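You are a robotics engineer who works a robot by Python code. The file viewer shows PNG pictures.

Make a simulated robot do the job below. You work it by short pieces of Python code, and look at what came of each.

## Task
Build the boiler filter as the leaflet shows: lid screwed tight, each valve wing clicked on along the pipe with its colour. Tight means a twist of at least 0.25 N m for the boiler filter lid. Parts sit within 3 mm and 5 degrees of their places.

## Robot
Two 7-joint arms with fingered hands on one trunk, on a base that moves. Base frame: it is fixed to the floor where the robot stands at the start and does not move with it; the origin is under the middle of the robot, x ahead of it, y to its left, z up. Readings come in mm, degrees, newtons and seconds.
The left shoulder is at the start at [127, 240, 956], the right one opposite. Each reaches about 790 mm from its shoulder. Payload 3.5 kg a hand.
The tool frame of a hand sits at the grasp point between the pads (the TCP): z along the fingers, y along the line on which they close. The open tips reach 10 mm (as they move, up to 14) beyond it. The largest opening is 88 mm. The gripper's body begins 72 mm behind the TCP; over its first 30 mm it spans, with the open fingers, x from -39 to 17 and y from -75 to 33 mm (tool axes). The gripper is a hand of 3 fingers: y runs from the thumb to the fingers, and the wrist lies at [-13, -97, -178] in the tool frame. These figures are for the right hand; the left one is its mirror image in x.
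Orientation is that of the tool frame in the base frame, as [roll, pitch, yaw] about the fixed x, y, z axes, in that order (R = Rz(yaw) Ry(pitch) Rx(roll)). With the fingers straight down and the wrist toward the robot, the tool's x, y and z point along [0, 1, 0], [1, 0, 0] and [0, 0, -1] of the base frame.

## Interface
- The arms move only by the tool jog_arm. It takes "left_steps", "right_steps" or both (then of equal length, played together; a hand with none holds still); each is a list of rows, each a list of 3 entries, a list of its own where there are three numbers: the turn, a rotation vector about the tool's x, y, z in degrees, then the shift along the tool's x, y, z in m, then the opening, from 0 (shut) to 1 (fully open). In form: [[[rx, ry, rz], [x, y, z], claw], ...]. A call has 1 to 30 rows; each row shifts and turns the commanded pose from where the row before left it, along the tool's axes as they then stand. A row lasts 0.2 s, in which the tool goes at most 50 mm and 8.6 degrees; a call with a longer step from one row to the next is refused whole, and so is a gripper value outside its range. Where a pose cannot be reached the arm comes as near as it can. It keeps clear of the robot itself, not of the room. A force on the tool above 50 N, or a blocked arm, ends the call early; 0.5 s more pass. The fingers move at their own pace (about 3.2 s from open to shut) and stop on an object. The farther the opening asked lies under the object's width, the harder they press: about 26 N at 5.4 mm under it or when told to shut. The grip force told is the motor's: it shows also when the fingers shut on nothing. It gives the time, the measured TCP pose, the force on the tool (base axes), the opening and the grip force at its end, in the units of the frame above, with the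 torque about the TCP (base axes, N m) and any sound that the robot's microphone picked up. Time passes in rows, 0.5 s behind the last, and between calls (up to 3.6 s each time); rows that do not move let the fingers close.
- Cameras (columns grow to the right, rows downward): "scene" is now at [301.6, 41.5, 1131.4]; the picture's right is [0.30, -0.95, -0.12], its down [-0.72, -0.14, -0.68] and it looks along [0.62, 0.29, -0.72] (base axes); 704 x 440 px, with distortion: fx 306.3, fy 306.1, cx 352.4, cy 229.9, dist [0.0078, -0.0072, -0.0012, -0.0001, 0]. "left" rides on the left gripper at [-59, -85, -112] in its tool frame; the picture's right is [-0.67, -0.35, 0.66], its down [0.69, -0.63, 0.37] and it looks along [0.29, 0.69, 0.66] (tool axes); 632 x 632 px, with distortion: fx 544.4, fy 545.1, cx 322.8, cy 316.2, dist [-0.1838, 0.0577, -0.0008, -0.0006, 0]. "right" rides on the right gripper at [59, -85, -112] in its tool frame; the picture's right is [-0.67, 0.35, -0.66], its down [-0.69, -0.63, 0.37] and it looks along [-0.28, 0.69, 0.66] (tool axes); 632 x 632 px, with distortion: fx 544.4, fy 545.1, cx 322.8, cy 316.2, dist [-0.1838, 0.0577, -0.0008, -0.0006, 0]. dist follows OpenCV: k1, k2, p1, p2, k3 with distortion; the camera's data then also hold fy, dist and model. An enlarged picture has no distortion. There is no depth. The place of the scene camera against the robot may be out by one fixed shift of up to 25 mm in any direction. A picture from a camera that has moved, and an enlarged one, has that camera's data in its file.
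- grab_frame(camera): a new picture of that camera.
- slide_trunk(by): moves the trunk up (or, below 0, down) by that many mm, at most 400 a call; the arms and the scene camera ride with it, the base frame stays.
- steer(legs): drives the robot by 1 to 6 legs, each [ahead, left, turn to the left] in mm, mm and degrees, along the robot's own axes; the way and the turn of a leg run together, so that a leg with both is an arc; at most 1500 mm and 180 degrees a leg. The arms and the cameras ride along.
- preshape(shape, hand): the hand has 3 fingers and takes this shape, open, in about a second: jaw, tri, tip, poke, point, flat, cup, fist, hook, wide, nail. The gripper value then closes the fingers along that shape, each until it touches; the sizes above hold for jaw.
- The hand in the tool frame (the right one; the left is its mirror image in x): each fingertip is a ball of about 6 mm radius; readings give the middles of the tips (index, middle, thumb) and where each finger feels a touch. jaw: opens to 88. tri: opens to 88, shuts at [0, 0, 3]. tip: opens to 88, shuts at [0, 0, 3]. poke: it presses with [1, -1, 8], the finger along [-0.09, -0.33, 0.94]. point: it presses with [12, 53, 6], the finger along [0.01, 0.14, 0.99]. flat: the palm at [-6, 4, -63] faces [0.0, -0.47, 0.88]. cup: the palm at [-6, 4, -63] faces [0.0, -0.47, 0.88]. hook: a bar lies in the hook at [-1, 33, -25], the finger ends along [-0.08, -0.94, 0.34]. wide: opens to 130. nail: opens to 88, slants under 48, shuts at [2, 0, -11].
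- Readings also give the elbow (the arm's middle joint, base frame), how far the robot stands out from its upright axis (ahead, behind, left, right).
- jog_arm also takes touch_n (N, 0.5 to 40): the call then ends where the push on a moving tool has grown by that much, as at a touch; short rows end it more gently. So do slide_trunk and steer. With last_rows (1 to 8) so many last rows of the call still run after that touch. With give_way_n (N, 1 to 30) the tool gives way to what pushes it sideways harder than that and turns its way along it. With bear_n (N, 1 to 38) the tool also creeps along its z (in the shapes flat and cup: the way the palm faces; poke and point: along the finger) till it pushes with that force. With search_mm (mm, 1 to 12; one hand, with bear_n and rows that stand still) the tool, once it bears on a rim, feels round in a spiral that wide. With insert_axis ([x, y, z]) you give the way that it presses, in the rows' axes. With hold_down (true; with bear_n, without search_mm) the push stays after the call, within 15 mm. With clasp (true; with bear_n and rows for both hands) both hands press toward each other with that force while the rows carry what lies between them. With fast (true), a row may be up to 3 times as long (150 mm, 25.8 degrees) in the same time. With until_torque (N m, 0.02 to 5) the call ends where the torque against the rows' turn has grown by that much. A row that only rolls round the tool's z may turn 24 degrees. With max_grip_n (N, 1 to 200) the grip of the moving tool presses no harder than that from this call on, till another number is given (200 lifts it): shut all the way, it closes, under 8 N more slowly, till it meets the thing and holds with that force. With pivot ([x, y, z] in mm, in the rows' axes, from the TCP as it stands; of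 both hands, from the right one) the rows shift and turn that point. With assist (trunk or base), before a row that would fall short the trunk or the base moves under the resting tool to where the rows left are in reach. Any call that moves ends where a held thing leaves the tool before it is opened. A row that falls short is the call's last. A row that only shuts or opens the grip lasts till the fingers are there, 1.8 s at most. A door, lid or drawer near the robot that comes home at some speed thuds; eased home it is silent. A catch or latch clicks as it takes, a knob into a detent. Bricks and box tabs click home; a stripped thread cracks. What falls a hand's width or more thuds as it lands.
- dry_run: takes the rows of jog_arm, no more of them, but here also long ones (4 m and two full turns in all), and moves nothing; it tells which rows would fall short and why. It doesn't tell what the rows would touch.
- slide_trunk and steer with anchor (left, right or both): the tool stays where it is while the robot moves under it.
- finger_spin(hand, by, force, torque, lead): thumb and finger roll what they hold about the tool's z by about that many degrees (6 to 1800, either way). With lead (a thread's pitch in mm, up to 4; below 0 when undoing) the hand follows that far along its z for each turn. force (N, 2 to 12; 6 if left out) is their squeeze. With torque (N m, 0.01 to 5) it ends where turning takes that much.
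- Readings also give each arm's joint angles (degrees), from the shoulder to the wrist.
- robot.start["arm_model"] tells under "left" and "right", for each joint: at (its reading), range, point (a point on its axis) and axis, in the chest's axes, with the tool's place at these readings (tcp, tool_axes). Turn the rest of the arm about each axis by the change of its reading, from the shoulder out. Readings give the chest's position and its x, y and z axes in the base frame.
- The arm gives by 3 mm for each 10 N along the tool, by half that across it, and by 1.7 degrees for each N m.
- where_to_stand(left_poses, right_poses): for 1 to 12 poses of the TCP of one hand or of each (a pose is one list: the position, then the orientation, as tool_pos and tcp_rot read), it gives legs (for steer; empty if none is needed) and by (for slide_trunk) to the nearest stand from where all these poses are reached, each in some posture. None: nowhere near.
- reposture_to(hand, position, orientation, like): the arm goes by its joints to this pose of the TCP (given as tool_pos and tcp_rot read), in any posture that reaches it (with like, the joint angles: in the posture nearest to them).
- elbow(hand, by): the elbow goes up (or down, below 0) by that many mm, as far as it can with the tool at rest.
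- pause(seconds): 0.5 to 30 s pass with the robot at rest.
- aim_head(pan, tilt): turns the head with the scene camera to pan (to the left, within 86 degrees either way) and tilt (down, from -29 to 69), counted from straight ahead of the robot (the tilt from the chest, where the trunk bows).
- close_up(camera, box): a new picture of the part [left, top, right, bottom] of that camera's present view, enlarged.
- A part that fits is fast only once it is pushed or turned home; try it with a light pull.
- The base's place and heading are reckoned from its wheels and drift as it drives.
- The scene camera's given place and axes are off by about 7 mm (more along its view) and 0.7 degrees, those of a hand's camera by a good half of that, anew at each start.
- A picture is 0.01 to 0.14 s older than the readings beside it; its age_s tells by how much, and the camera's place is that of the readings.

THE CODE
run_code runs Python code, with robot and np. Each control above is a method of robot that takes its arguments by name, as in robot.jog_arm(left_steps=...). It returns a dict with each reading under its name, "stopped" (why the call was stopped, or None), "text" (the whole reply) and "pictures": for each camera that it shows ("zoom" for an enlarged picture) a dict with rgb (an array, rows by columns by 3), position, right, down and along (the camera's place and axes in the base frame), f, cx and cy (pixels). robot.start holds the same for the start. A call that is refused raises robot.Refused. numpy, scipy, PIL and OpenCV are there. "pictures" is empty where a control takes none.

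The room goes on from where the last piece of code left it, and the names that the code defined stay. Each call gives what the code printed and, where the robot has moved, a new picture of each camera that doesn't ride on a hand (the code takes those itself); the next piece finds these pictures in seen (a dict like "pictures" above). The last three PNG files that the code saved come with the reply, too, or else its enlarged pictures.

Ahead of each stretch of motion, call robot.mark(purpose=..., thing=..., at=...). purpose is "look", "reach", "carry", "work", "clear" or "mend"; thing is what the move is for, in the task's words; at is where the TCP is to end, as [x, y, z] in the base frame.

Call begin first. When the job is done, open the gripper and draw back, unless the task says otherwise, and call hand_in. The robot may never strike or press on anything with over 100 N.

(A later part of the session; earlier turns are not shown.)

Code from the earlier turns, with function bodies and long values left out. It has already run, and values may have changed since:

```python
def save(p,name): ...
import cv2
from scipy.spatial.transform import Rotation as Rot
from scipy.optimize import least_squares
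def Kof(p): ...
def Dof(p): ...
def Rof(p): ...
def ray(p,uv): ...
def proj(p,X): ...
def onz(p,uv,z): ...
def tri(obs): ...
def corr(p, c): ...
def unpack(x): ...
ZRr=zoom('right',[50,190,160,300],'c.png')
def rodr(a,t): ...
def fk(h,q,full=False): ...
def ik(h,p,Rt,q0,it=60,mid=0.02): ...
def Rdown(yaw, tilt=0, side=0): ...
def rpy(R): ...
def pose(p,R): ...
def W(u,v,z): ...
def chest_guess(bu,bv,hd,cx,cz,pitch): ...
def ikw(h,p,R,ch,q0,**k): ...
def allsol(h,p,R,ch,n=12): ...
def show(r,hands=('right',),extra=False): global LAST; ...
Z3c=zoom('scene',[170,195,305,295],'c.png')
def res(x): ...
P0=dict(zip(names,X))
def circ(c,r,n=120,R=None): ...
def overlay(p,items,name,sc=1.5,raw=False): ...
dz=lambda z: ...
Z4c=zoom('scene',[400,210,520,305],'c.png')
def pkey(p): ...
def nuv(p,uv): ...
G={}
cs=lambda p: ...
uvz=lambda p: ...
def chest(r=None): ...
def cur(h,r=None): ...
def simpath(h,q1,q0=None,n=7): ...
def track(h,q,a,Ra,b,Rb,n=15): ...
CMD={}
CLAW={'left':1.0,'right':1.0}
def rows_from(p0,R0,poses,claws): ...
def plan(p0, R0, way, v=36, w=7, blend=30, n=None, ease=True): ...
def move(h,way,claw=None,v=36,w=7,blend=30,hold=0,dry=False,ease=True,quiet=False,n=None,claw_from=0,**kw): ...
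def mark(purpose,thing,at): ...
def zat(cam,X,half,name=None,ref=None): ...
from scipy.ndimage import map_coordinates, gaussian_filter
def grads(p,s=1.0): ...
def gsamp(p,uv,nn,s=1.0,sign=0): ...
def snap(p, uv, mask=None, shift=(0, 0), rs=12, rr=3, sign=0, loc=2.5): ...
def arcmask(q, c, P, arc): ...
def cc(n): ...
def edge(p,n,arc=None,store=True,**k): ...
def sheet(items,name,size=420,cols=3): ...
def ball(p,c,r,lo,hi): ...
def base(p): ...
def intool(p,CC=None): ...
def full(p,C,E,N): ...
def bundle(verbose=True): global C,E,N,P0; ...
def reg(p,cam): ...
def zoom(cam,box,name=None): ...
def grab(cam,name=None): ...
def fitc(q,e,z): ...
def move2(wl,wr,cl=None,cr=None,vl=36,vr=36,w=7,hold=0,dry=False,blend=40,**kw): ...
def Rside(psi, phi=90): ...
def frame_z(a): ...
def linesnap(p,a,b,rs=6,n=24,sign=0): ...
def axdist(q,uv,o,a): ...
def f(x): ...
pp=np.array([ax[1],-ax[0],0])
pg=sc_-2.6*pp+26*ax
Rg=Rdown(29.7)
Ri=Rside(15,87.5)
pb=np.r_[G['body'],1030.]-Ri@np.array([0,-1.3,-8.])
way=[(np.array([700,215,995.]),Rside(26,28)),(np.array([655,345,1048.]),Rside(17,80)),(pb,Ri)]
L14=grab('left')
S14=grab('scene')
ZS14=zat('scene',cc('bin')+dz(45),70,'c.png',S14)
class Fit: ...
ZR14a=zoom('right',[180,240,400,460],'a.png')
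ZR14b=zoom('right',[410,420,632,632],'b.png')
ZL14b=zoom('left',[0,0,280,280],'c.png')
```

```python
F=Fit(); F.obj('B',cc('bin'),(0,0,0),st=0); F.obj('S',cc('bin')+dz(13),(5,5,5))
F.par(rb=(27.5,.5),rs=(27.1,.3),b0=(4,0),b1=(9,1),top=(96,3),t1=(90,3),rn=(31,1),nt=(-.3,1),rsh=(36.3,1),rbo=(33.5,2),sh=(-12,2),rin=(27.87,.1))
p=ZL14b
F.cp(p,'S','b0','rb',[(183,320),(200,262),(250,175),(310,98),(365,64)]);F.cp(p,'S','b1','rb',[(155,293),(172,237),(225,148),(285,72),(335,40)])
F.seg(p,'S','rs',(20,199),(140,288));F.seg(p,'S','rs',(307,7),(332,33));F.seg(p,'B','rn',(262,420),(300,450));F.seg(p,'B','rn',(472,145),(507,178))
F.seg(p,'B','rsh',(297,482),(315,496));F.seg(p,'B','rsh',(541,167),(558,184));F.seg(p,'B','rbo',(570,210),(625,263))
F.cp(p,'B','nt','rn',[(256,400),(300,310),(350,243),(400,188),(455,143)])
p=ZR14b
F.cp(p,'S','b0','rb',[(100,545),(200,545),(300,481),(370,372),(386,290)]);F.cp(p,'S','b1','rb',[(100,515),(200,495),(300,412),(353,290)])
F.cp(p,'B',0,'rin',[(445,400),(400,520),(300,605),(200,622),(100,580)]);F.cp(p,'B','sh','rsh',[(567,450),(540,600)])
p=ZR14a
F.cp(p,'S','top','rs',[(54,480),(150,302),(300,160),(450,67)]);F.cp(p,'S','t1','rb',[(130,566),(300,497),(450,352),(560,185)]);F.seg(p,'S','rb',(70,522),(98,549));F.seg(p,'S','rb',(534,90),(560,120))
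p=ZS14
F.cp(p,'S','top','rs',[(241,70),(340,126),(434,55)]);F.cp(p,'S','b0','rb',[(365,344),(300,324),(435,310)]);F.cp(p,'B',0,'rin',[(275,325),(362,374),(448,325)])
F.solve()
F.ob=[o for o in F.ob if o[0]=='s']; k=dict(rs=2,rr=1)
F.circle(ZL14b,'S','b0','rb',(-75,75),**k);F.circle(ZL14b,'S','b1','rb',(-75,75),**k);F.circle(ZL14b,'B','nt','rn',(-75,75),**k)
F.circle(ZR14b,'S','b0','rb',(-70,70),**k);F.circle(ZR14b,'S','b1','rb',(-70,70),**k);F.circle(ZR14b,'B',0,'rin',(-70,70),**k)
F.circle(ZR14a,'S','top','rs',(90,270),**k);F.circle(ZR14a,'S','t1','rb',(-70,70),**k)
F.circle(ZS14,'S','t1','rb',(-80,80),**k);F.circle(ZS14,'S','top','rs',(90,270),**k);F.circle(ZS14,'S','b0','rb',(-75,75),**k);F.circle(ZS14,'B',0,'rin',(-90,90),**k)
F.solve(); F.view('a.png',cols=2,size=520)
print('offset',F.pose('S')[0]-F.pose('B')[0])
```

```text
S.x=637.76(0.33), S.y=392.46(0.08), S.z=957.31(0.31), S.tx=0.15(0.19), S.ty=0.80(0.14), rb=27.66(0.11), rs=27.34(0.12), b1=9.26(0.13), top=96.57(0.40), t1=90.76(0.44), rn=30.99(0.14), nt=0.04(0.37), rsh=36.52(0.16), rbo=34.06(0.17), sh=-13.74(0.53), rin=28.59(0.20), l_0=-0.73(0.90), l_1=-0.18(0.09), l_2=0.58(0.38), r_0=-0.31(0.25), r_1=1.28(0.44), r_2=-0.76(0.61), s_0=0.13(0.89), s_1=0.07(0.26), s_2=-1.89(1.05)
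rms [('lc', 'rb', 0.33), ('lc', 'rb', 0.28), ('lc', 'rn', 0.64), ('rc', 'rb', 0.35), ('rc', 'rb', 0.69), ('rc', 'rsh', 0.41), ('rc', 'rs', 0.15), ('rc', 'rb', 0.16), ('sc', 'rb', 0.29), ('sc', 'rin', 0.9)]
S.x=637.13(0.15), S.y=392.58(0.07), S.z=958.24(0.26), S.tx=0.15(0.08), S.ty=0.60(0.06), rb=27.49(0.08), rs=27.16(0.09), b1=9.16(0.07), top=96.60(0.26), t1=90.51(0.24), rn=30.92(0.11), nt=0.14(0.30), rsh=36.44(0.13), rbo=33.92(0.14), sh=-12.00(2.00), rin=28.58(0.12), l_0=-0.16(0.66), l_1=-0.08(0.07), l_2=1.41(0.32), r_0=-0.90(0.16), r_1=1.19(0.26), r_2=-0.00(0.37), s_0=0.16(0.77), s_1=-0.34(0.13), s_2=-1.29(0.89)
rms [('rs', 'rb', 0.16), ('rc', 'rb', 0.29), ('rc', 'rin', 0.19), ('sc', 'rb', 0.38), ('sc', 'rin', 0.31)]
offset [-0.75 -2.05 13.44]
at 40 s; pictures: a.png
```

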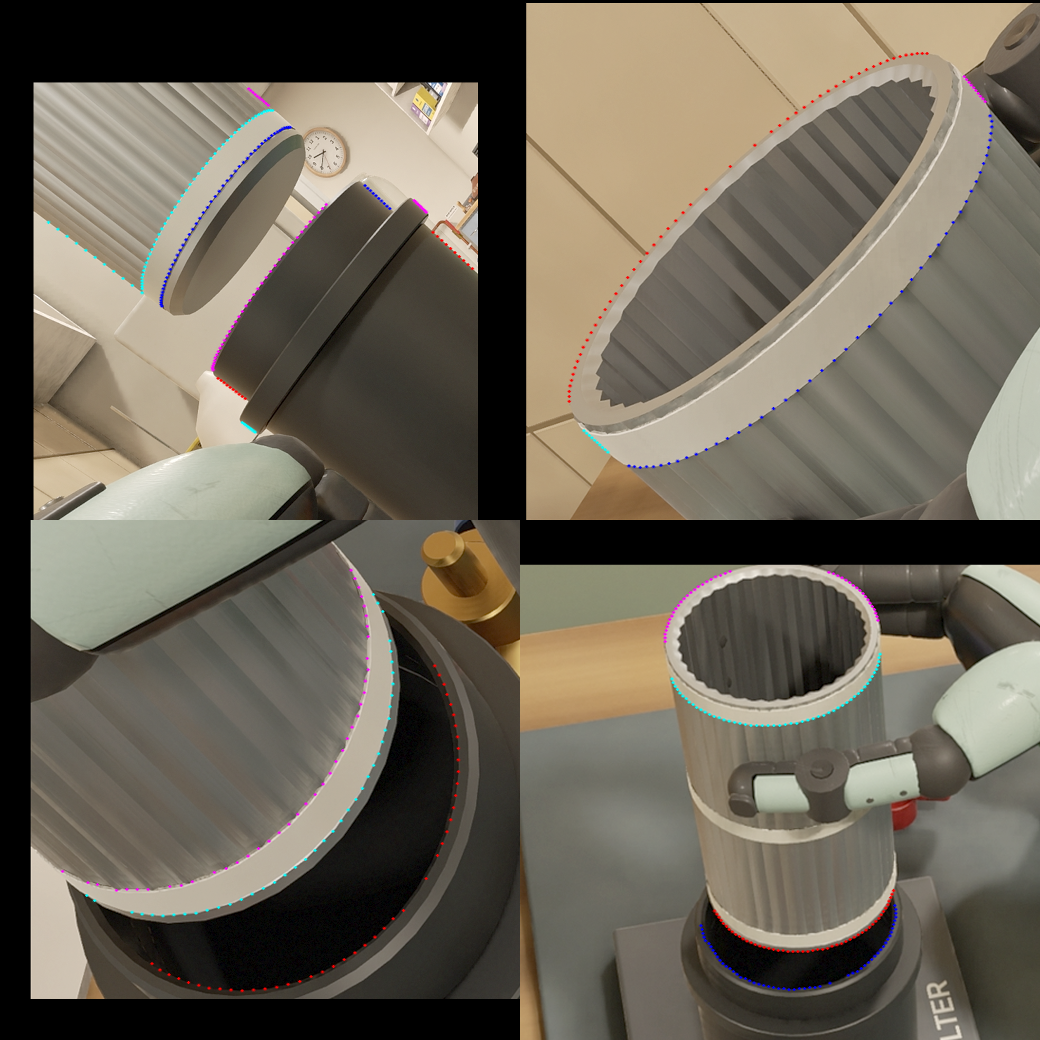

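```python
def fixpose(h,o,a,target_xy):
    # commanded pose that puts the held part's origin o over target_xy, with its axis a upright
    p,R=CMD[h]; w=np.cross(a,[0,0,1.]); Q=Rot.from_rotvec(w).as_matrix()
    return np.r_[target_xy,o[2]]+Q@(p-o),Q@R
o,Fr=F.pose('S'); o[0]+=.2
p1,R1=fixpose('right',o,Fr[:,2],G['body']); print(p1-CMD['right'][0])
pe=np.r_[p1[:2],967.]
mark('carry','sieve',pe)
r=move('right',[(p1-dz(5),R1),(pe,R1)],v=5,blend=2,touch_n=5)
R15=grab('right','a.png'); L15=grab('left','b.png'); ZS15=zat('scene',cc('bin')+dz(15),70,'c.png')
```

```text
[0.36 1.3  0.1 ]
t 43.9 stopped: None
  right pos [637.3, 403.7, 965.9] rot [178.1, -87.8, 107.0] F [0.5, 0.4, 0.2] T [0.02, 0.0, -0.02] open 38.7 grip 21.8
   tips [[6.2, 26.5, 2.9], [-8.5, 26.0, 3.3], [-0.1, -28.8, 3.0]] q [13.6, 16.7, -3.1, 91.8, 107.1, -49.8, 28.2] elbow [331.9, 86.8, 938.5]
  * left_still pressing with 8
  * left_touch [[-5.6, -5.1, 6.5], None, None]
  * right_touch [[5.9, 22.3, 1.9], [-8.9, 23.2, 2.0], [-0.6, -25.7, 0.1]]
  * right joints allow a turn about the tool's z of [130.0, -90.0]
at 44 s; pictures: scene, a.png, b.png, c.png
```

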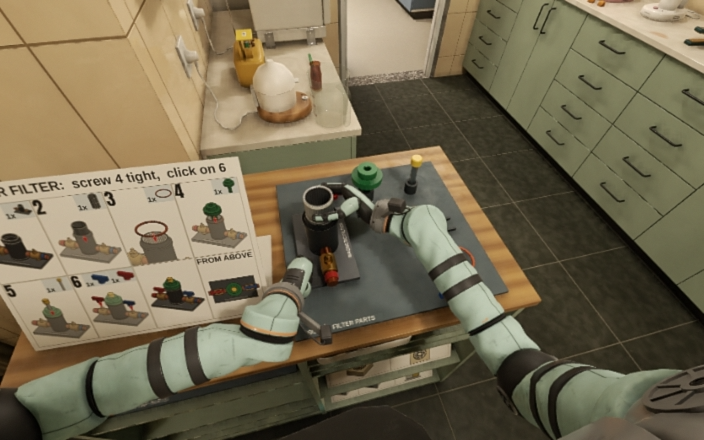

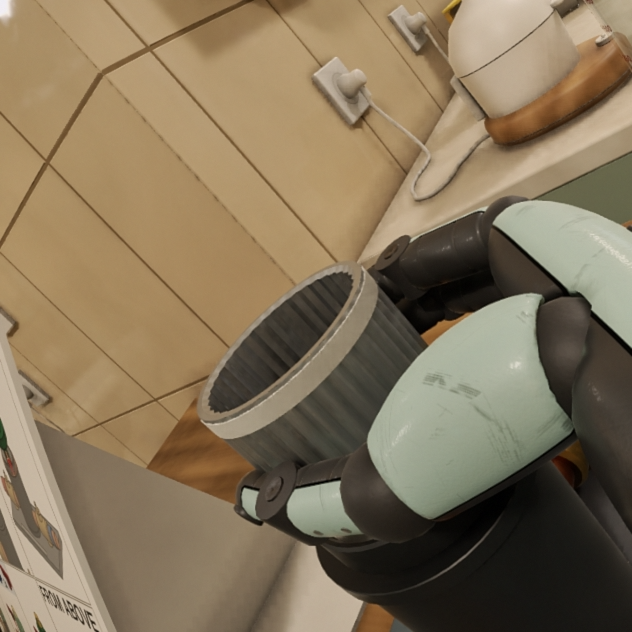

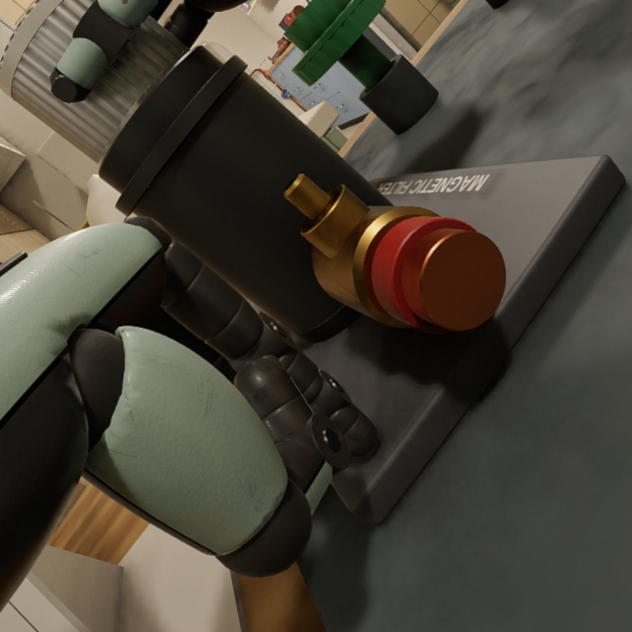

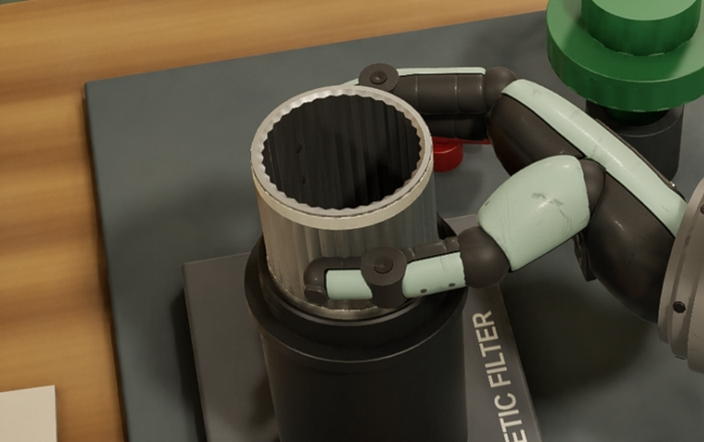

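```python
mark('clear','sieve',CMD['right'][0])
r=move('right',[CMD['right']],claw=70/88,hold=1)
R16=grab('right','a.png'); L16=grab('left'); S16=grab('scene'); ZS16=zat('scene',cc('bin'),70,'c.png',S16); ZR16=zat('right',cc('bin'),45,'b.png',R16)
```

```text
t 45.5 stopped: None
  right pos [637.4, 403.6, 966.0] rot [178.1, -87.8, 106.9] F [0.0, -1.0, -0.4] T [0.01, 0.02, -0.05] open 71.5 grip 0.2
   tips [[4.7, 40.7, 4.1], [-9.4, 41.2, 2.9], [-0.2, -42.0, 2.3]] q [13.6, 16.8, -3.1, 91.8, 107.0, -49.8, 28.2] elbow [331.9, 86.8, 938.5]
  * left_mean force [0.17, -0.85, 8.16]
  * left_still pressing with 8
  * left_touch [[-4.5, -5.6, 6.1], None, None]
  * right_mean force [0.06, -0.13, -0.13]
  * right joints allow a turn about the tool's z of [130.0, -90.0]
at 46 s; pictures: scene, a.png, c.png, b.png
```

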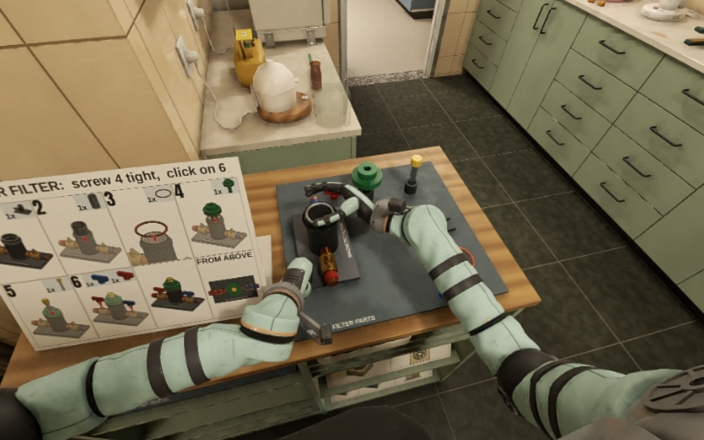

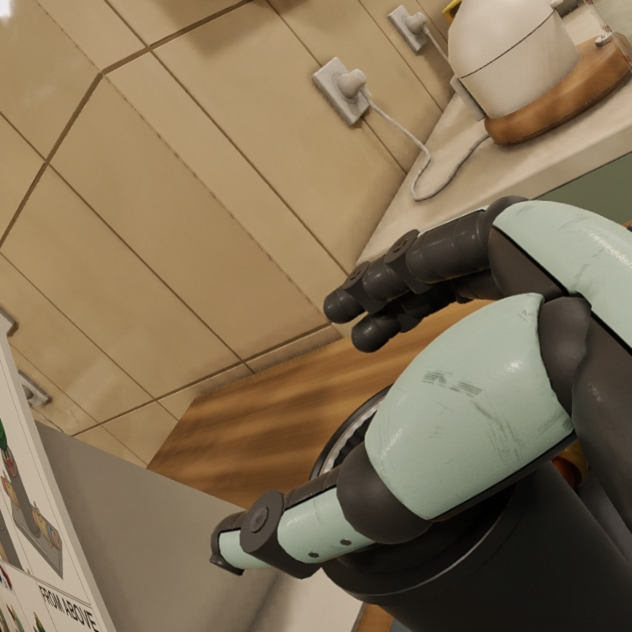

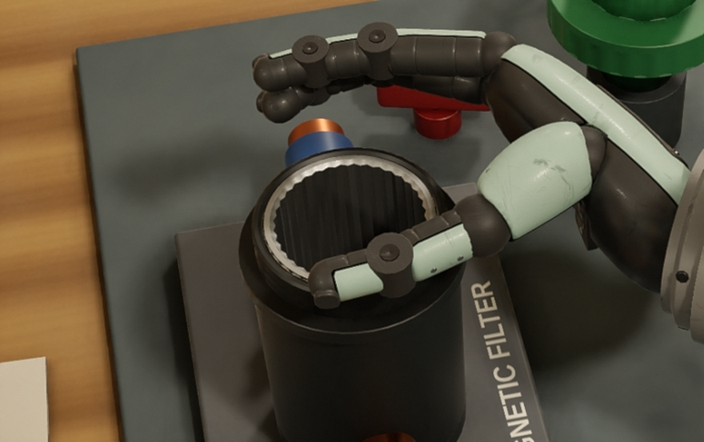

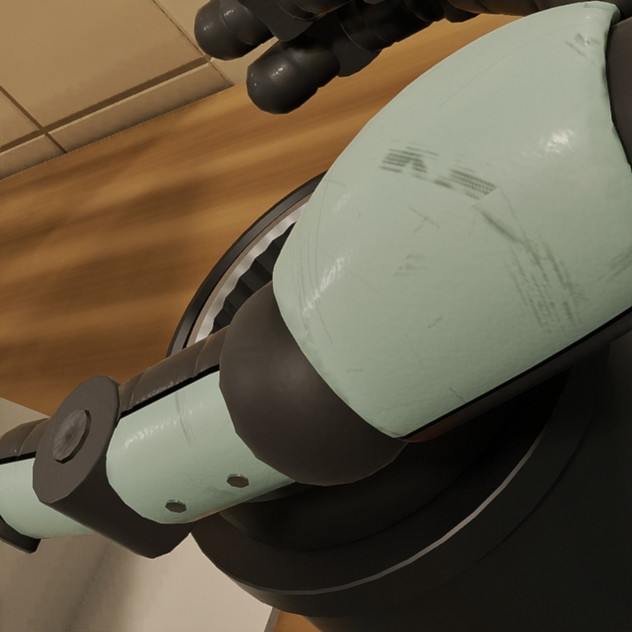

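```python
print(onz(cs(Z4c),(341,232),831),onz(cs(ZRr),(326,322),831),onz(cs(Z3c),(267,222),831))
rc=np.array([596.5,100.5,831]); Rg=Rdown(22)
p0=CMD['right'][0]
way=[(p0+np.array([3,-25,30]),Rside(15,78)),(np.array([610,180,975.]),Rside(20,20)),(rc+dz(52),Rg)]
move('right',way,claw=83/88,dry=True)
mark('reach','O-ring',rc+dz(7))
r=move('right',way,claw=83/88,hold=1,blend=60)
R17=grab('right','a.png'); S17=grab('scene'); ZR17=zat('right',rc,48,'b.png',R17); ZS17=zat('scene',cc('bin'),70,'c.png',S17); ZS17b=zat('scene',rc+dz(20),75,None,S17)
```

```text
[597.92  99.55 831.  ] [596.79 101.14 831.  ] [597.42 100.22 831.  ]
15 every row is in reach
right fingertips at the last pose, as now bent (base frame): [[633.0, 121.0, 878.0], [638.0, 108.0, 879.0], [557.0, 85.0, 879.0]]
t 49.0 stopped: None
  right pos [595.5, 101.5, 882.6] rot [-180.0, -0.1, 111.9] F [0.8, 0.1, 0.6] T [0.0, -0.02, -0.01] open 78.4 grip 0.1
   tips [[5.0, 46.8, 3.2], [-9.6, 46.9, 2.4], [0.8, -48.1, 2.2]] q [-11.0, 56.9, 1.4, 120.6, 61.6, -69.4, 41.0] elbow [276.2, -113.1, 1058.2]
  * left_still pressing with 8
  * left_touch [[-5.6, -4.6, 6.3], None, None]
  * right joints allow a turn about the tool's z of [190.0, -270.0]
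at 49 s; pictures: scene, a.png, b.png, c.png
```

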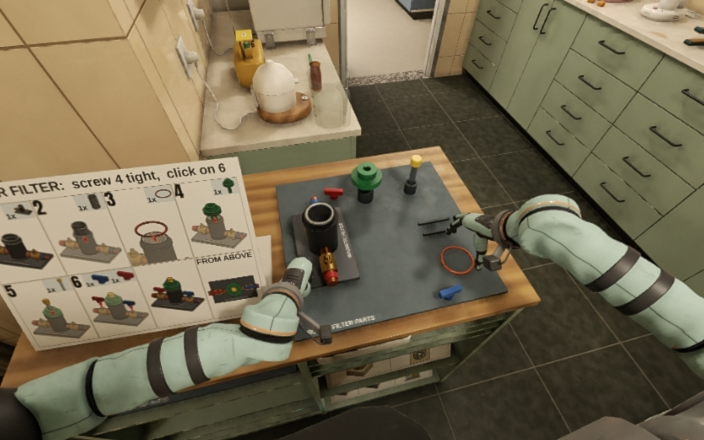

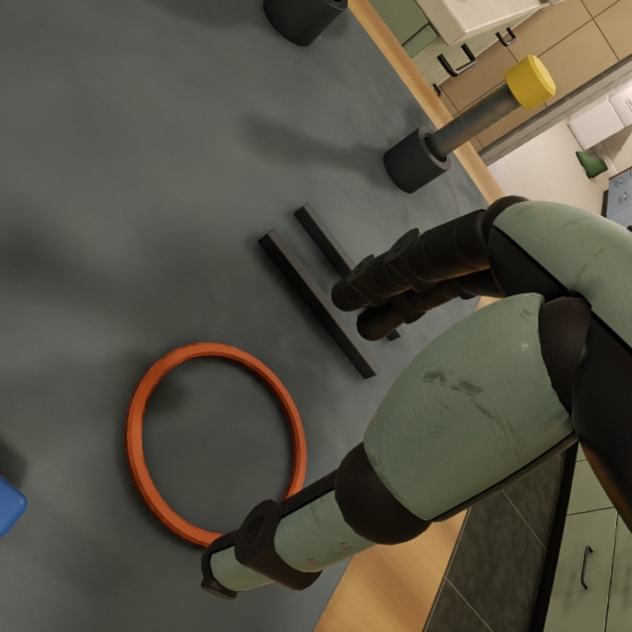

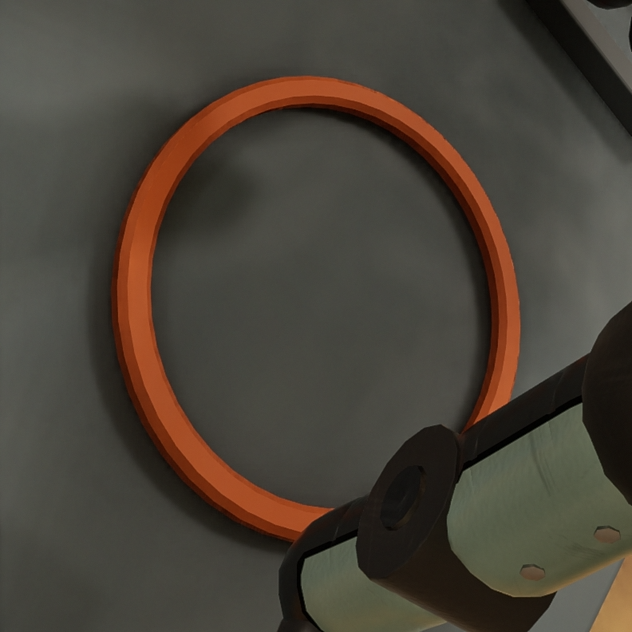

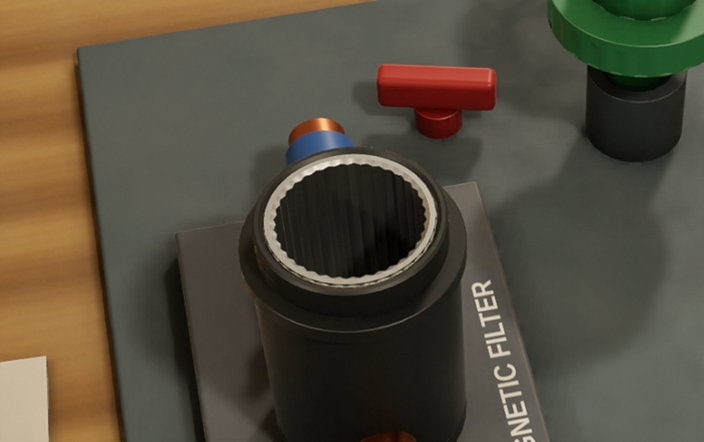

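```python
def ringpts(p,th=.5,step=4):
    im=gaussian_filter(p['rgb'].astype(np.float32),(.8,.8,0)); s=(im[...,0]-im[...,1])/(im[...,0]+im[...,1]+30)
    core=np.percentile(s[s>.22],50); sc=3
    m=(cv2.resize(s,None,fx=sc,fy=sc,interpolation=cv2.INTER_LINEAR)>th*core).astype(np.uint8)
    cs_,_=cv2.findContours(m,cv2.RETR_LIST,cv2.CHAIN_APPROX_NONE)
    return np.vstack([(c[::step*sc,0]+.5)/sc-.5 for c in cs_ if len(c)>150])
TH=np.linspace(0,2*np.pi,720,endpoint=False)
def raycirc(o,R,p,e,c,Fm,r):
    d=np.c_[(e-[p['cx'],p['cy']])/p['f'],np.ones(len(e))]@R.T; d/=np.linalg.norm(d,axis=1)[:,None]
    P=c+np.c_[r*np.cos(TH),r*np.sin(TH),0*TH]@Fm.T-o
    D=(P**2).sum(1)[None]-(d@P.T)**2; i=D.argmin(1); k=np.arange(len(e))
    a,b,c_=D[k,i-1],D[k,i],D[k,(i+1)%720]
    return np.sqrt(np.maximum(b-(a-c_)**2/(8*np.maximum(a-2*b+c_,1e-9)),0))
vs=[ZRr,Z3c,Z4c,ZS17b,ZR17]; Q=[(cs(p)['position'],Rof(cs(p))) for p in vs]; Es=[]
for p,(o,R) in zip(vs,Q):
    e=ringpts(p); d=raycirc(o,R,p,e,np.array([597.3,100.3,831]),np.eye(3),33.7); Es.append(e[(d<4.5)&(d>.6)])
def f(x): return np.concatenate([(raycirc(o+x[5+3*i:8+3*i],R,p,e,x[:3],np.eye(3),x[3])-x[4])/.12*np.sqrt(10/len(e)) for i,(p,(o,R),e) in enumerate(zip(vs,Q,Es))]+[x[5:]/.9])
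s=least_squares(f,np.r_[597.3,100.3,831,33.7,2.3,np.zeros(15)],loss='soft_l1',f_scale=.3); print(s.x[:5],s.x[5:].reshape(-1,3))
rc=s.x[:3].copy(); RC,RHO=s.x[3:5]
sheet([(p,[e]) for p,e in zip(vs,Es)],'a.png')
```

```text
[598.63 100.12 830.03  33.88   2.73] [[-0.78  0.01  0.72]
 [ 0.64 -0.1  -0.1 ]
 [ 0.14  0.17 -0.01]
 [-0.42 -0.1  -0.12]
 [ 0.12  0.03 -0.04]]
at 49 s; pictures: a.png
```

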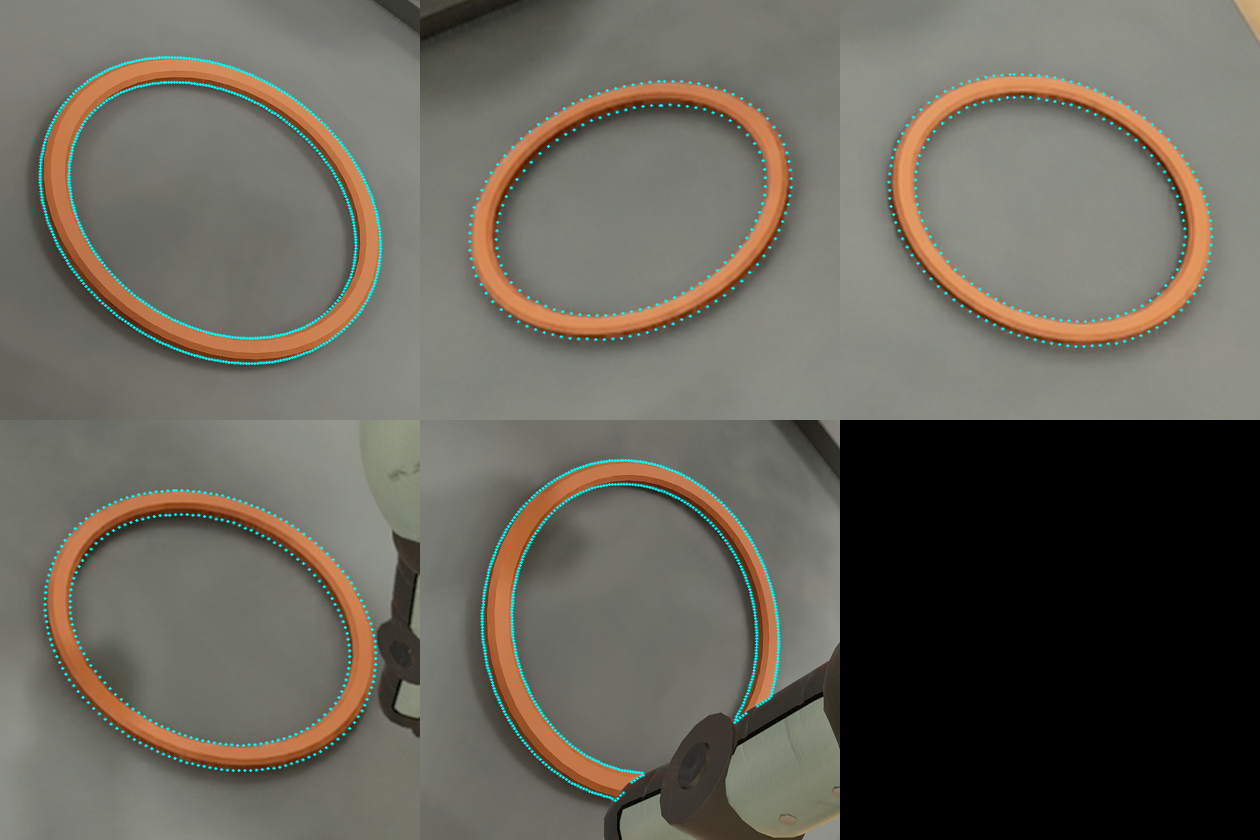

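```python
pg=np.r_[rc[:2],838.5]-Rg@np.array([-1.0,-0.5,0])
r=move('right',[(pg+dz(20),Rg),(pg,Rg)],v=16,blend=8,quiet=True)
r=move('right',[(pg-dz(1),Rg)],hold=3,bear_n=4)
R18=grab('right','a.png')
```

```text
t 50.3 stopped: None
  * left_still pressing with 8
  * left_touch [[-5.0, -4.6, 5.8], None, None]
  * right joints allow a turn about the tool's z of [190.0, -260.0]
t 51.6 stopped: None
  right pos [599.0, 101.3, 836.3] rot [179.5, -0.1, 112.0] F [-1.3, -0.6, 5.0] T [0.08, -0.18, -0.02] open 77.7 grip 0.0
   tips [[5.0, 46.8, 3.2], [-9.6, 46.9, 2.4], [0.8, -48.1, 2.2]] q [-10.5, 52.0, -2.6, 114.5, 55.1, -63.0, 35.6] elbow [269.5, -102.7, 1035.8]
  * left_mean force [0.29, -0.84, 8.17]
  * left_still pressing with 8
  * left_touch [[-4.7, -5.0, 6.2], None, None]
  * right_mean force [-0.91, -0.55, 4.36]
  * right_touch [None, [-7.6, 49.4, 9.1], None]
  * right joints allow a turn about the tool's z of [190.0, -260.0]
at 52 s; pictures: scene, a.png
```

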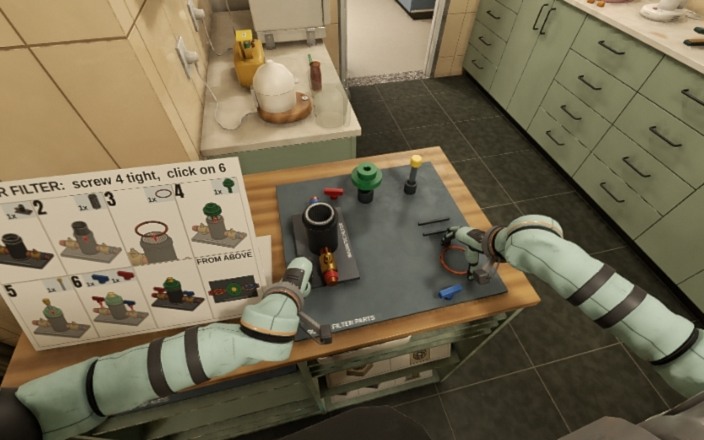

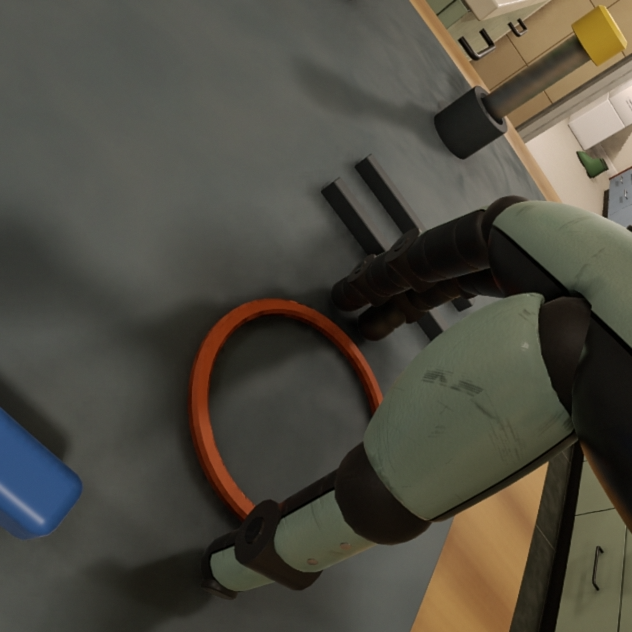

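```python
ZR18w=zat('right',P0['wingB'],35,None,R18)
p,R=CMD['right']; R=R@Rot.from_euler('x',-.4,degrees=True).as_matrix()
r=move('right',[(p,R)],claw=0,hold=8,bear_n=3,max_grip_n=6)
R19=grab('right'); ZR19=zat('right',rc,48,'a.png',R19); ZS19=zat('scene',rc+dz(10),60,'b.png')
```

```text
t 53.9 stopped: None
  right pos [599.3, 101.3, 838.2] rot [179.5, -0.1, 112.0] F [-1.0, -0.7, 2.8] T [0.03, 0.02, 0.02] open 64.2 grip 4.8
   tips [[5.2, 36.8, 4.1], [-10.4, 37.2, 3.1], [-0.2, -38.0, 2.9]] q [-10.6, 52.2, -2.5, 114.7, 55.3, -63.0, 35.7] elbow [270.7, -100.8, 1035.4]
  * left_mean force [1.21, -0.76, 8.43]
  * left_still pressing with 8
  * left_touch [[-8.5, -7.3, 5.9], None, None]
  * right_mean force [0.28, 0.4, 3.62]
  * right_touch [[3.8, 33.5, 7.0], [-9.5, 33.5, 7.8], [-1.1, -34.8, 6.2]]
  * right joints allow a turn about the tool's z of [190.0, -260.0]
at 54 s; pictures: scene, a.png, b.png
```

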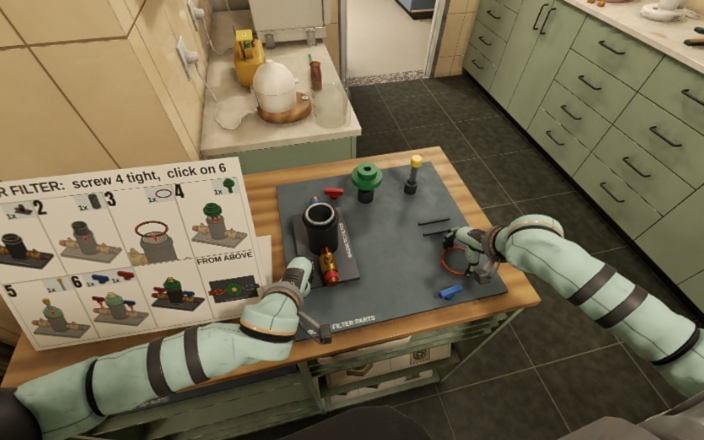

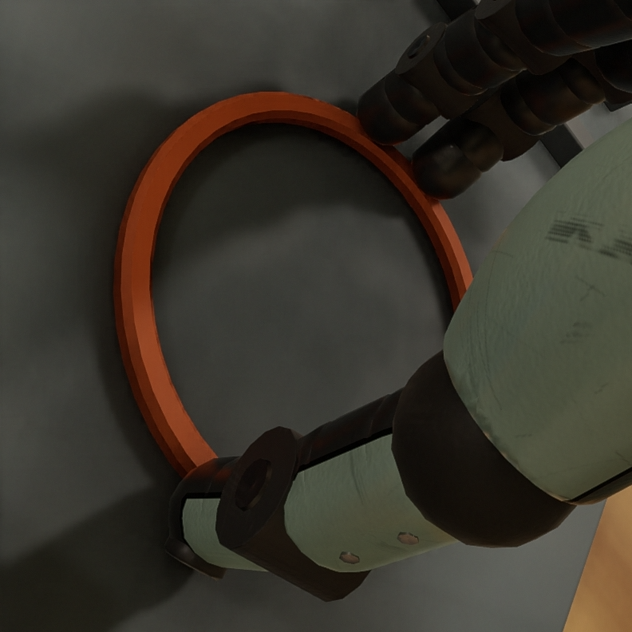

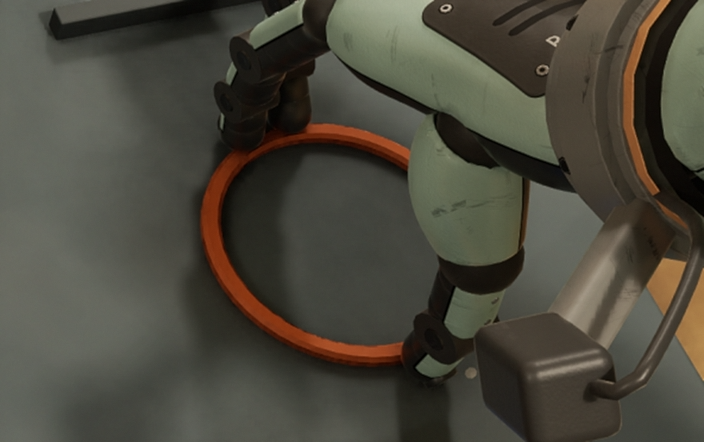

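```python
def ring_in_tool(p,x0=(-1,0,8),tilt=False):
    q=intool(p); o,R=q['position'],Rof(q); e=ringpts(p); x=np.r_[x0,0,0,2.55]
    for lim in ((.3,6),(1.8,3.3),(2.1,3.0)):
        Fm=Rot.from_rotvec([x[3],x[4],0],degrees=True).as_matrix()
        d=raycirc(o,R,p,e,x[:3],Fm,RC); ee=e[(d>lim[0])&(d<lim[1])]
        s=least_squares(lambda x:np.r_[raycirc(o,R,p,ee,x[:3],Rot.from_rotvec([x[3],x[4],0],degrees=True).as_matrix(),RC)-x[5],x[3:5]*(.01 if tilt else 10)],x,loss='soft_l1',f_scale=.15); x=s.x
    return x,np.sqrt(np.mean(s.fun**2))
print(ring_in_tool(ZR19),ring_in_tool(ZR19,tilt=True))
def undist(p):
    q={k:v for k,v in p.items() if k not in('dist','fy') and not k.startswith('_g')}; K=Kof(p); K2=K.copy(); K2[1,1]=K2[0,0]
    q['rgb']=cv2.undistort(p['rgb'],K,Dof(p),None,K2); return q
print(ring_in_tool(undist(R18),tilt=True),ring_in_tool(undist(R19),tilt=True))
zoom('right',[310,260,420,370],'a.png'); zoom('right',[205,470,315,580],'b.png');
```

```text
(array([-2.37,  0.26,  8.21,  0.01,  0.  ,  2.65]), np.float64(0.10903850492848496)) (array([-2.02, -0.74,  6.89,  0.75,  0.11,  2.62]), np.float64(0.09233608511233768))
(array([-1.76,  0.59,  6.77,  0.2 ,  0.19,  2.7 ]), np.float64(0.11044591917193229)) (array([-1.91, -0.94,  6.68,  0.89,  0.22,  2.66]), np.float64(0.1112410799678744))
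at 54 s; pictures: a.png, b.png
```

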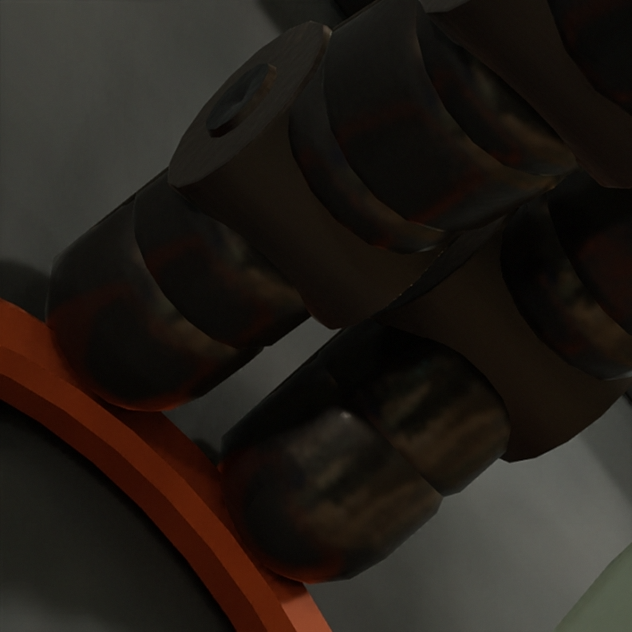

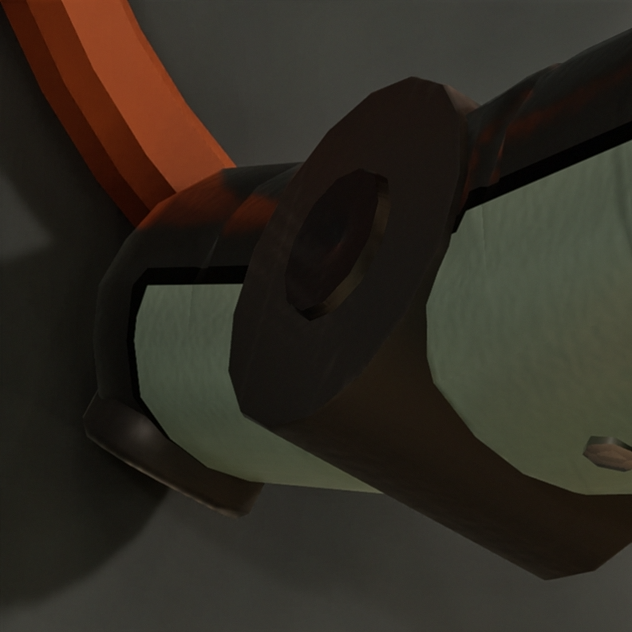

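```python
p,R=CMD['right']
r=move('right',[(p,R)],claw=0,hold=2,bear_n=5,max_grip_n=3)
R20=grab('right'); print(ring_in_tool(undist(R20),tilt=True))
mark('carry','O-ring',np.r_[G['body'],942])
p,R=CMD['right']
r=move('right',[(p+dz(14),R)],v=5)
R21=grab('right'); print(ring_in_tool(undist(R21),tilt=True)); ZR21=zoom('right',[160,260,440,540],'a.png'); ZS21=zat('scene',rc+dz(10),60,'b.png')
```

```text
t 55.0 stopped: None
  right pos [599.2, 101.0, 838.1] rot [179.3, 0.0, 112.0] F [-0.2, 1.3, 4.5] T [-0.02, -0.01, 0.01] open 67.4 grip 3.4
   tips [[5.1, 38.5, 4.3], [-10.1, 37.9, 3.1], [1.0, -39.3, 3.4]] q [-10.6, 52.1, -2.5, 114.7, 55.3, -62.9, 35.6] elbow [270.7, -100.8, 1035.4]
  * left_mean force [0.09, -2.39, 7.32]
  * left_still pressing with 8
  * left_touch [[-6.3, -7.3, 6.0], None, None]
  * right_mean force [0.13, 0.83, 3.84]
  * right_touch [[4.5, 35.5, 6.8], [-9.8, 34.3, 6.8], [-1.1, -34.4, 5.6]]
  * right joints allow a turn about the tool's z of [190.0, -260.0]
(array([-1.72, -0.45,  6.91,  0.81,  0.14,  2.68]), np.float64(0.1070236402349079))
t 56.2 stopped: stopped in row 5 (right hand): the held thing left the tool; the commanded pose is now the measured one
  right pos [598.2, 101.7, 849.5] rot [179.4, 0.0, 112.0] F [0.3, 0.5, -0.5] T [-0.02, 0.0, 0.01] open 53.4 grip 0.0
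   tips [[4.9, 31.9, 4.7], [-10.4, 32.1, 2.7], [-0.1, -32.3, 3.3]] q [-10.6, 53.4, -1.7, 116.4, 56.6, -64.6, 37.2] elbow [271.1, -107.1, 1041.1]
  * left_still pressing with 8
  * left_touch [[-5.7, -6.0, 5.6], None, None]
  * right joints allow a turn about the tool's z of [190.0, -260.0]
  * stopped in row 5 (right hand) the held thing left the tool; the commanded pose is now the measured one
(array([  2.8 , -15.8 ,  -9.08,  16.89,   0.72,   2.4 ]), np.float64(0.21910652873421932))
at 57 s; pictures: scene, a.png, b.png
```

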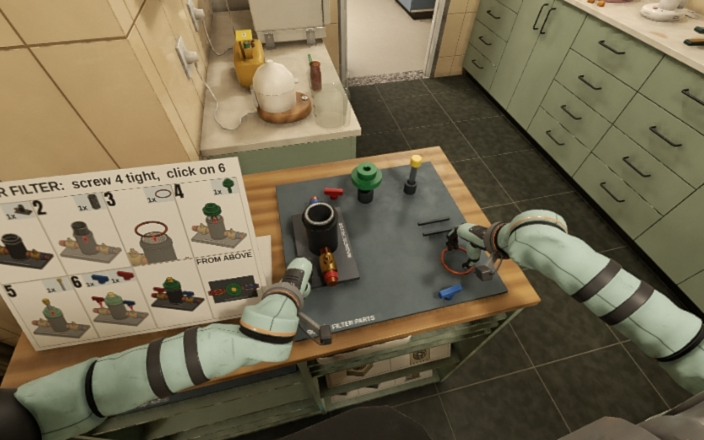

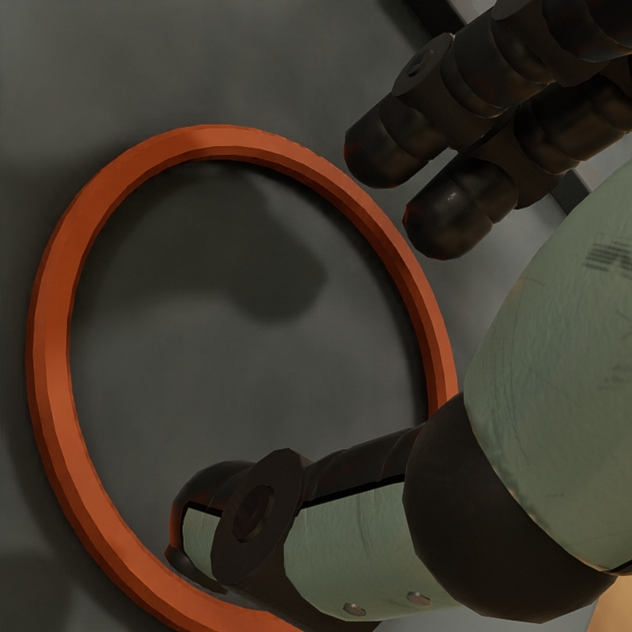

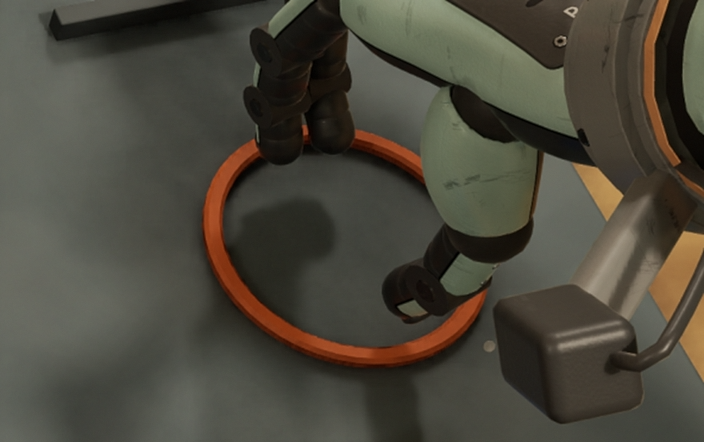

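```python
mark('mend','O-ring (grip anew by the nails)',np.r_[rc[:2]-RC*Rg[:2,1],824])
r=robot.preshape(shape='nail',hand='right'); show(r); CLAW['right']=1.0
Rg=Rdown(22)
pn=np.r_[rc[:2],847.]-Rg@np.array([2,RC,0])
r=move('right',[(pn,Rg)],claw=16/88,n=12,hold=2,max_grip_n=5)
R22=grab('right','a.png'); S22=grab('scene'); ZS22=zat('scene',rc+dz(10),60,'b.png',S22); ZR22=zoom('right',[150,230,400,480],'c.png')
```

```text
t 57.8 stopped: None
  right pos [598.4, 101.6, 849.4] rot [179.5, 0.0, 111.9] F [-0.6, -0.3, 0.4] T [0.0, -0.01, 0.03] open 81.3 grip 0.1
   tips [[-0.7, 47.0, 2.7], [-8.2, -2.8, -36.5], [0.0, -48.9, 2.0]] q [-10.6, 53.4, -1.7, 116.3, 56.6, -64.6, 37.2] elbow [271.1, -107.1, 1041.1]
  * left_still pressing with 8
  * left_touch [[-5.6, -7.0, 6.4], None, None]
t 60.8 stopped: None
  right pos [568.2, 85.9, 848.0] rot [-179.8, 0.0, 111.9] F [-0.2, -0.1, -0.2] T [-0.02, -0.04, 0.02] open 17.8 grip 0.1
   tips [[1.9, 14.9, -10.9], [-6.7, -3.2, -40.6], [1.9, -15.1, -12.3]] q [-17.9, 54.4, 1.2, 120.3, 56.1, -62.4, 36.6] elbow [242.4, -119.6, 1052.8]
  * left_mean force [-1.02, -1.61, 7.9]
  * left_still pressing with 8
  * left_touch [[-6.4, -5.5, 5.6], None, None]
  * right_mean force [0.07, -0.03, 0.09]
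  * right joints allow a turn about the tool's z of [130.0, -260.0]
at 61 s; pictures: scene, a.png, b.png, c.png
```

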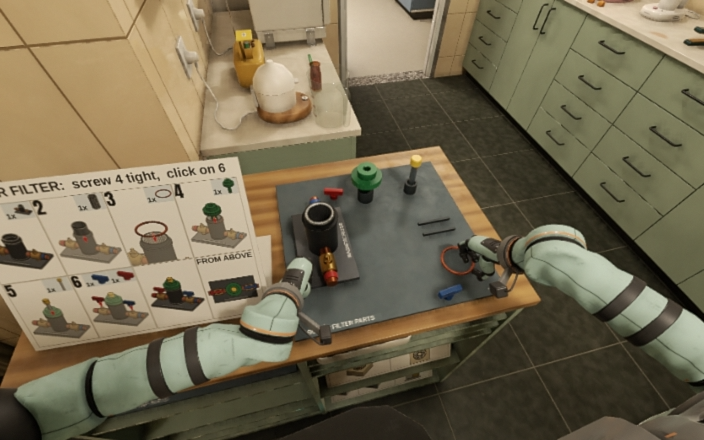

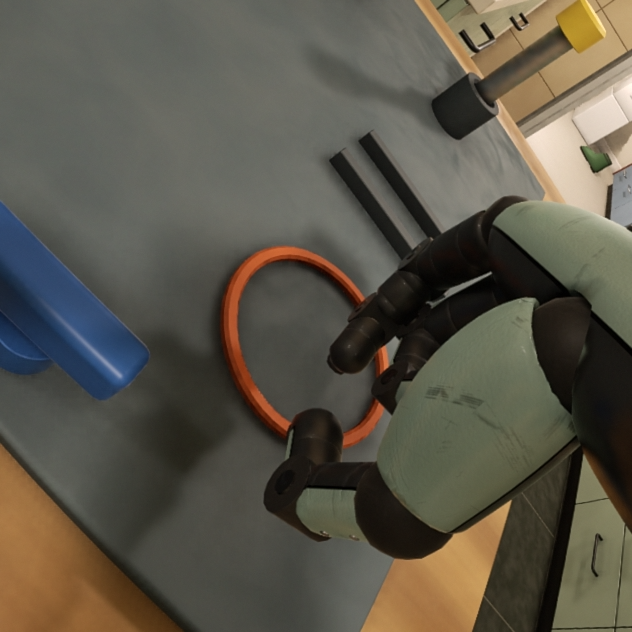

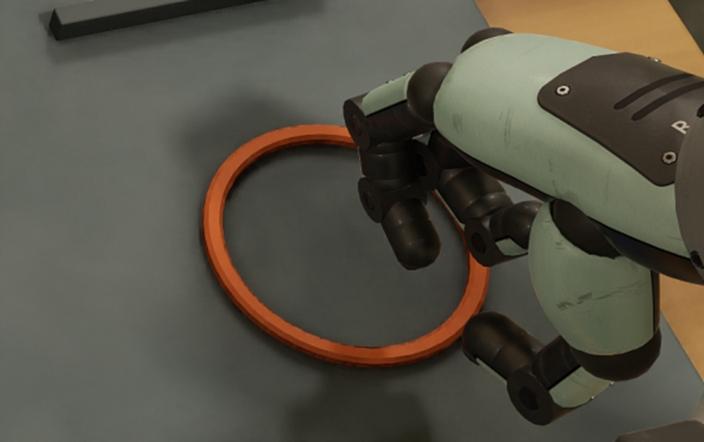

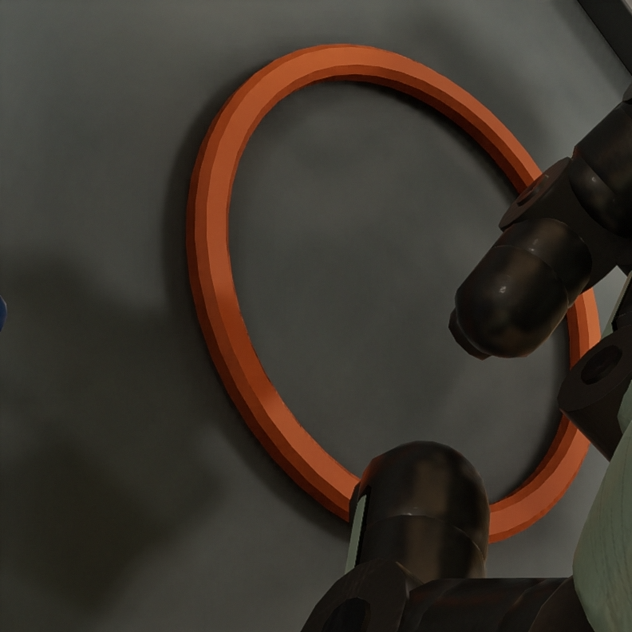

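```python
x,e=ring_in_tool(ZR22,(2,34,18),True); print(x,e)
def ring_world(p,c0,z):
    q=cs(p); o,R=q['position'],Rof(q); e=ringpts(p); x=np.r_[c0[:2],2.6]
    for lim in ((.3,6),(1.6,3.6)):
        d=raycirc(o,R,p,e,np.r_[x[:2],z],np.eye(3),RC); ee=e[(d>lim[0])&(d<lim[1])]
        x=least_squares(lambda x:raycirc(o,R,p,ee,np.r_[x[:2],z],np.eye(3),RC)-x[2],x,loss='soft_l1',f_scale=.15).x
    return x
a1=ring_world(ZR22,rc,830); a2=ring_world(ZS22,rc,830); print(a1,a2)
p,R=cur('right'); off=np.r_[a1[:2],0]-np.r_[(p+R@[2,RC,0])[:2],0]; print(off)
if np.linalg.norm(off)<4:
    p1=CMD['right'][0]+off; p1[2]=825.5
    r=move('right',[(p1,Rg)],v=10,quiet=True)
    r=move('right',[(p1-dz(1),Rg)],hold=2,bear_n=3)
    r=move('right',[CMD['right']],claw=0,hold=6,bear_n=3,max_grip_n=5)
    R23=grab('right'); ZR23=zoom('right',[190,190,470,470],'a.png'); ZS23=zat('scene',rc+dz(10),60,'b.png')
    print(ring_in_tool(ZR23,(2,34,-7),True))
```

```text
[ 1.06 33.64 16.82 -0.17  0.15  2.61] 0.09014827271357945
[599.13  99.03   2.64] [598.4   99.46   2.71]
[ 0.24 -1.36  0.  ]
t 62.1 stopped: None
  * left_still pressing with 8
  * left_touch [[-6.3, -6.4, 5.5], None, None]
  * right joints allow a turn about the tool's z of [120.0, -260.0]
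t 63.1 stopped: None
  right pos [567.4, 84.4, 822.8] rot [-179.9, 0.0, 111.9] F [0.1, -0.1, 3.2] T [0.0, -0.08, -0.02] open 17.9 grip 0.1
   tips [[2.7, 14.4, -11.1], [-6.7, -3.2, -40.6], [1.9, -15.1, -12.3]] q [-17.3, 52.0, -1.1, 116.6, 53.2, -58.7, 33.5] elbow [240.1, -111.6, 1044.0]
  * left_mean force [-1.2, -0.61, 8.02]
  * left_still pressing with 8
  * left_touch [[-5.7, -6.5, 6.1], None, None]
  * right_mean force [0.31, -0.38, 1.92]
  * right_touch [[5.3, 11.2, -5.0], None, [1.1, -13.5, -4.8]]
  * right joints allow a turn about the tool's z of [120.0, -260.0]
t 65.9 stopped: None
  right pos [567.2, 84.4, 823.3] rot [-179.9, 0.0, 111.9] F [0.9, -0.6, 2.1] T [0.02, 0.01, 0.0] open 1.1 grip 4.2
   tips [[3.2, 4.8, -10.9], [-7.2, -1.8, -47.9], [1.2, -8.0, -11.9]] q [-17.3, 52.1, -1.1, 116.6, 53.3, -58.8, 33.6] elbow [240.0, -108.5, 1043.9]
  * left_mean force [-1.85, -0.23, 8.55]
  * left_still pressing with 8
  * left_touch [[-6.2, -5.8, 6.3], None, None]
  * right_mean force [1.2, -0.07, 2.9]
  * right_touch [[3.1, 2.8, -5.5], None, [0.4, -4.4, -6.7]]
  * right joints allow a turn about the tool's z of [120.0, -260.0]
(array([ 2.22, 31.94, -7.77,  0.01, -0.12,  2.57]), np.float64(0.09189649833452698))
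at 66 s; pictures: scene, a.png, b.png
```

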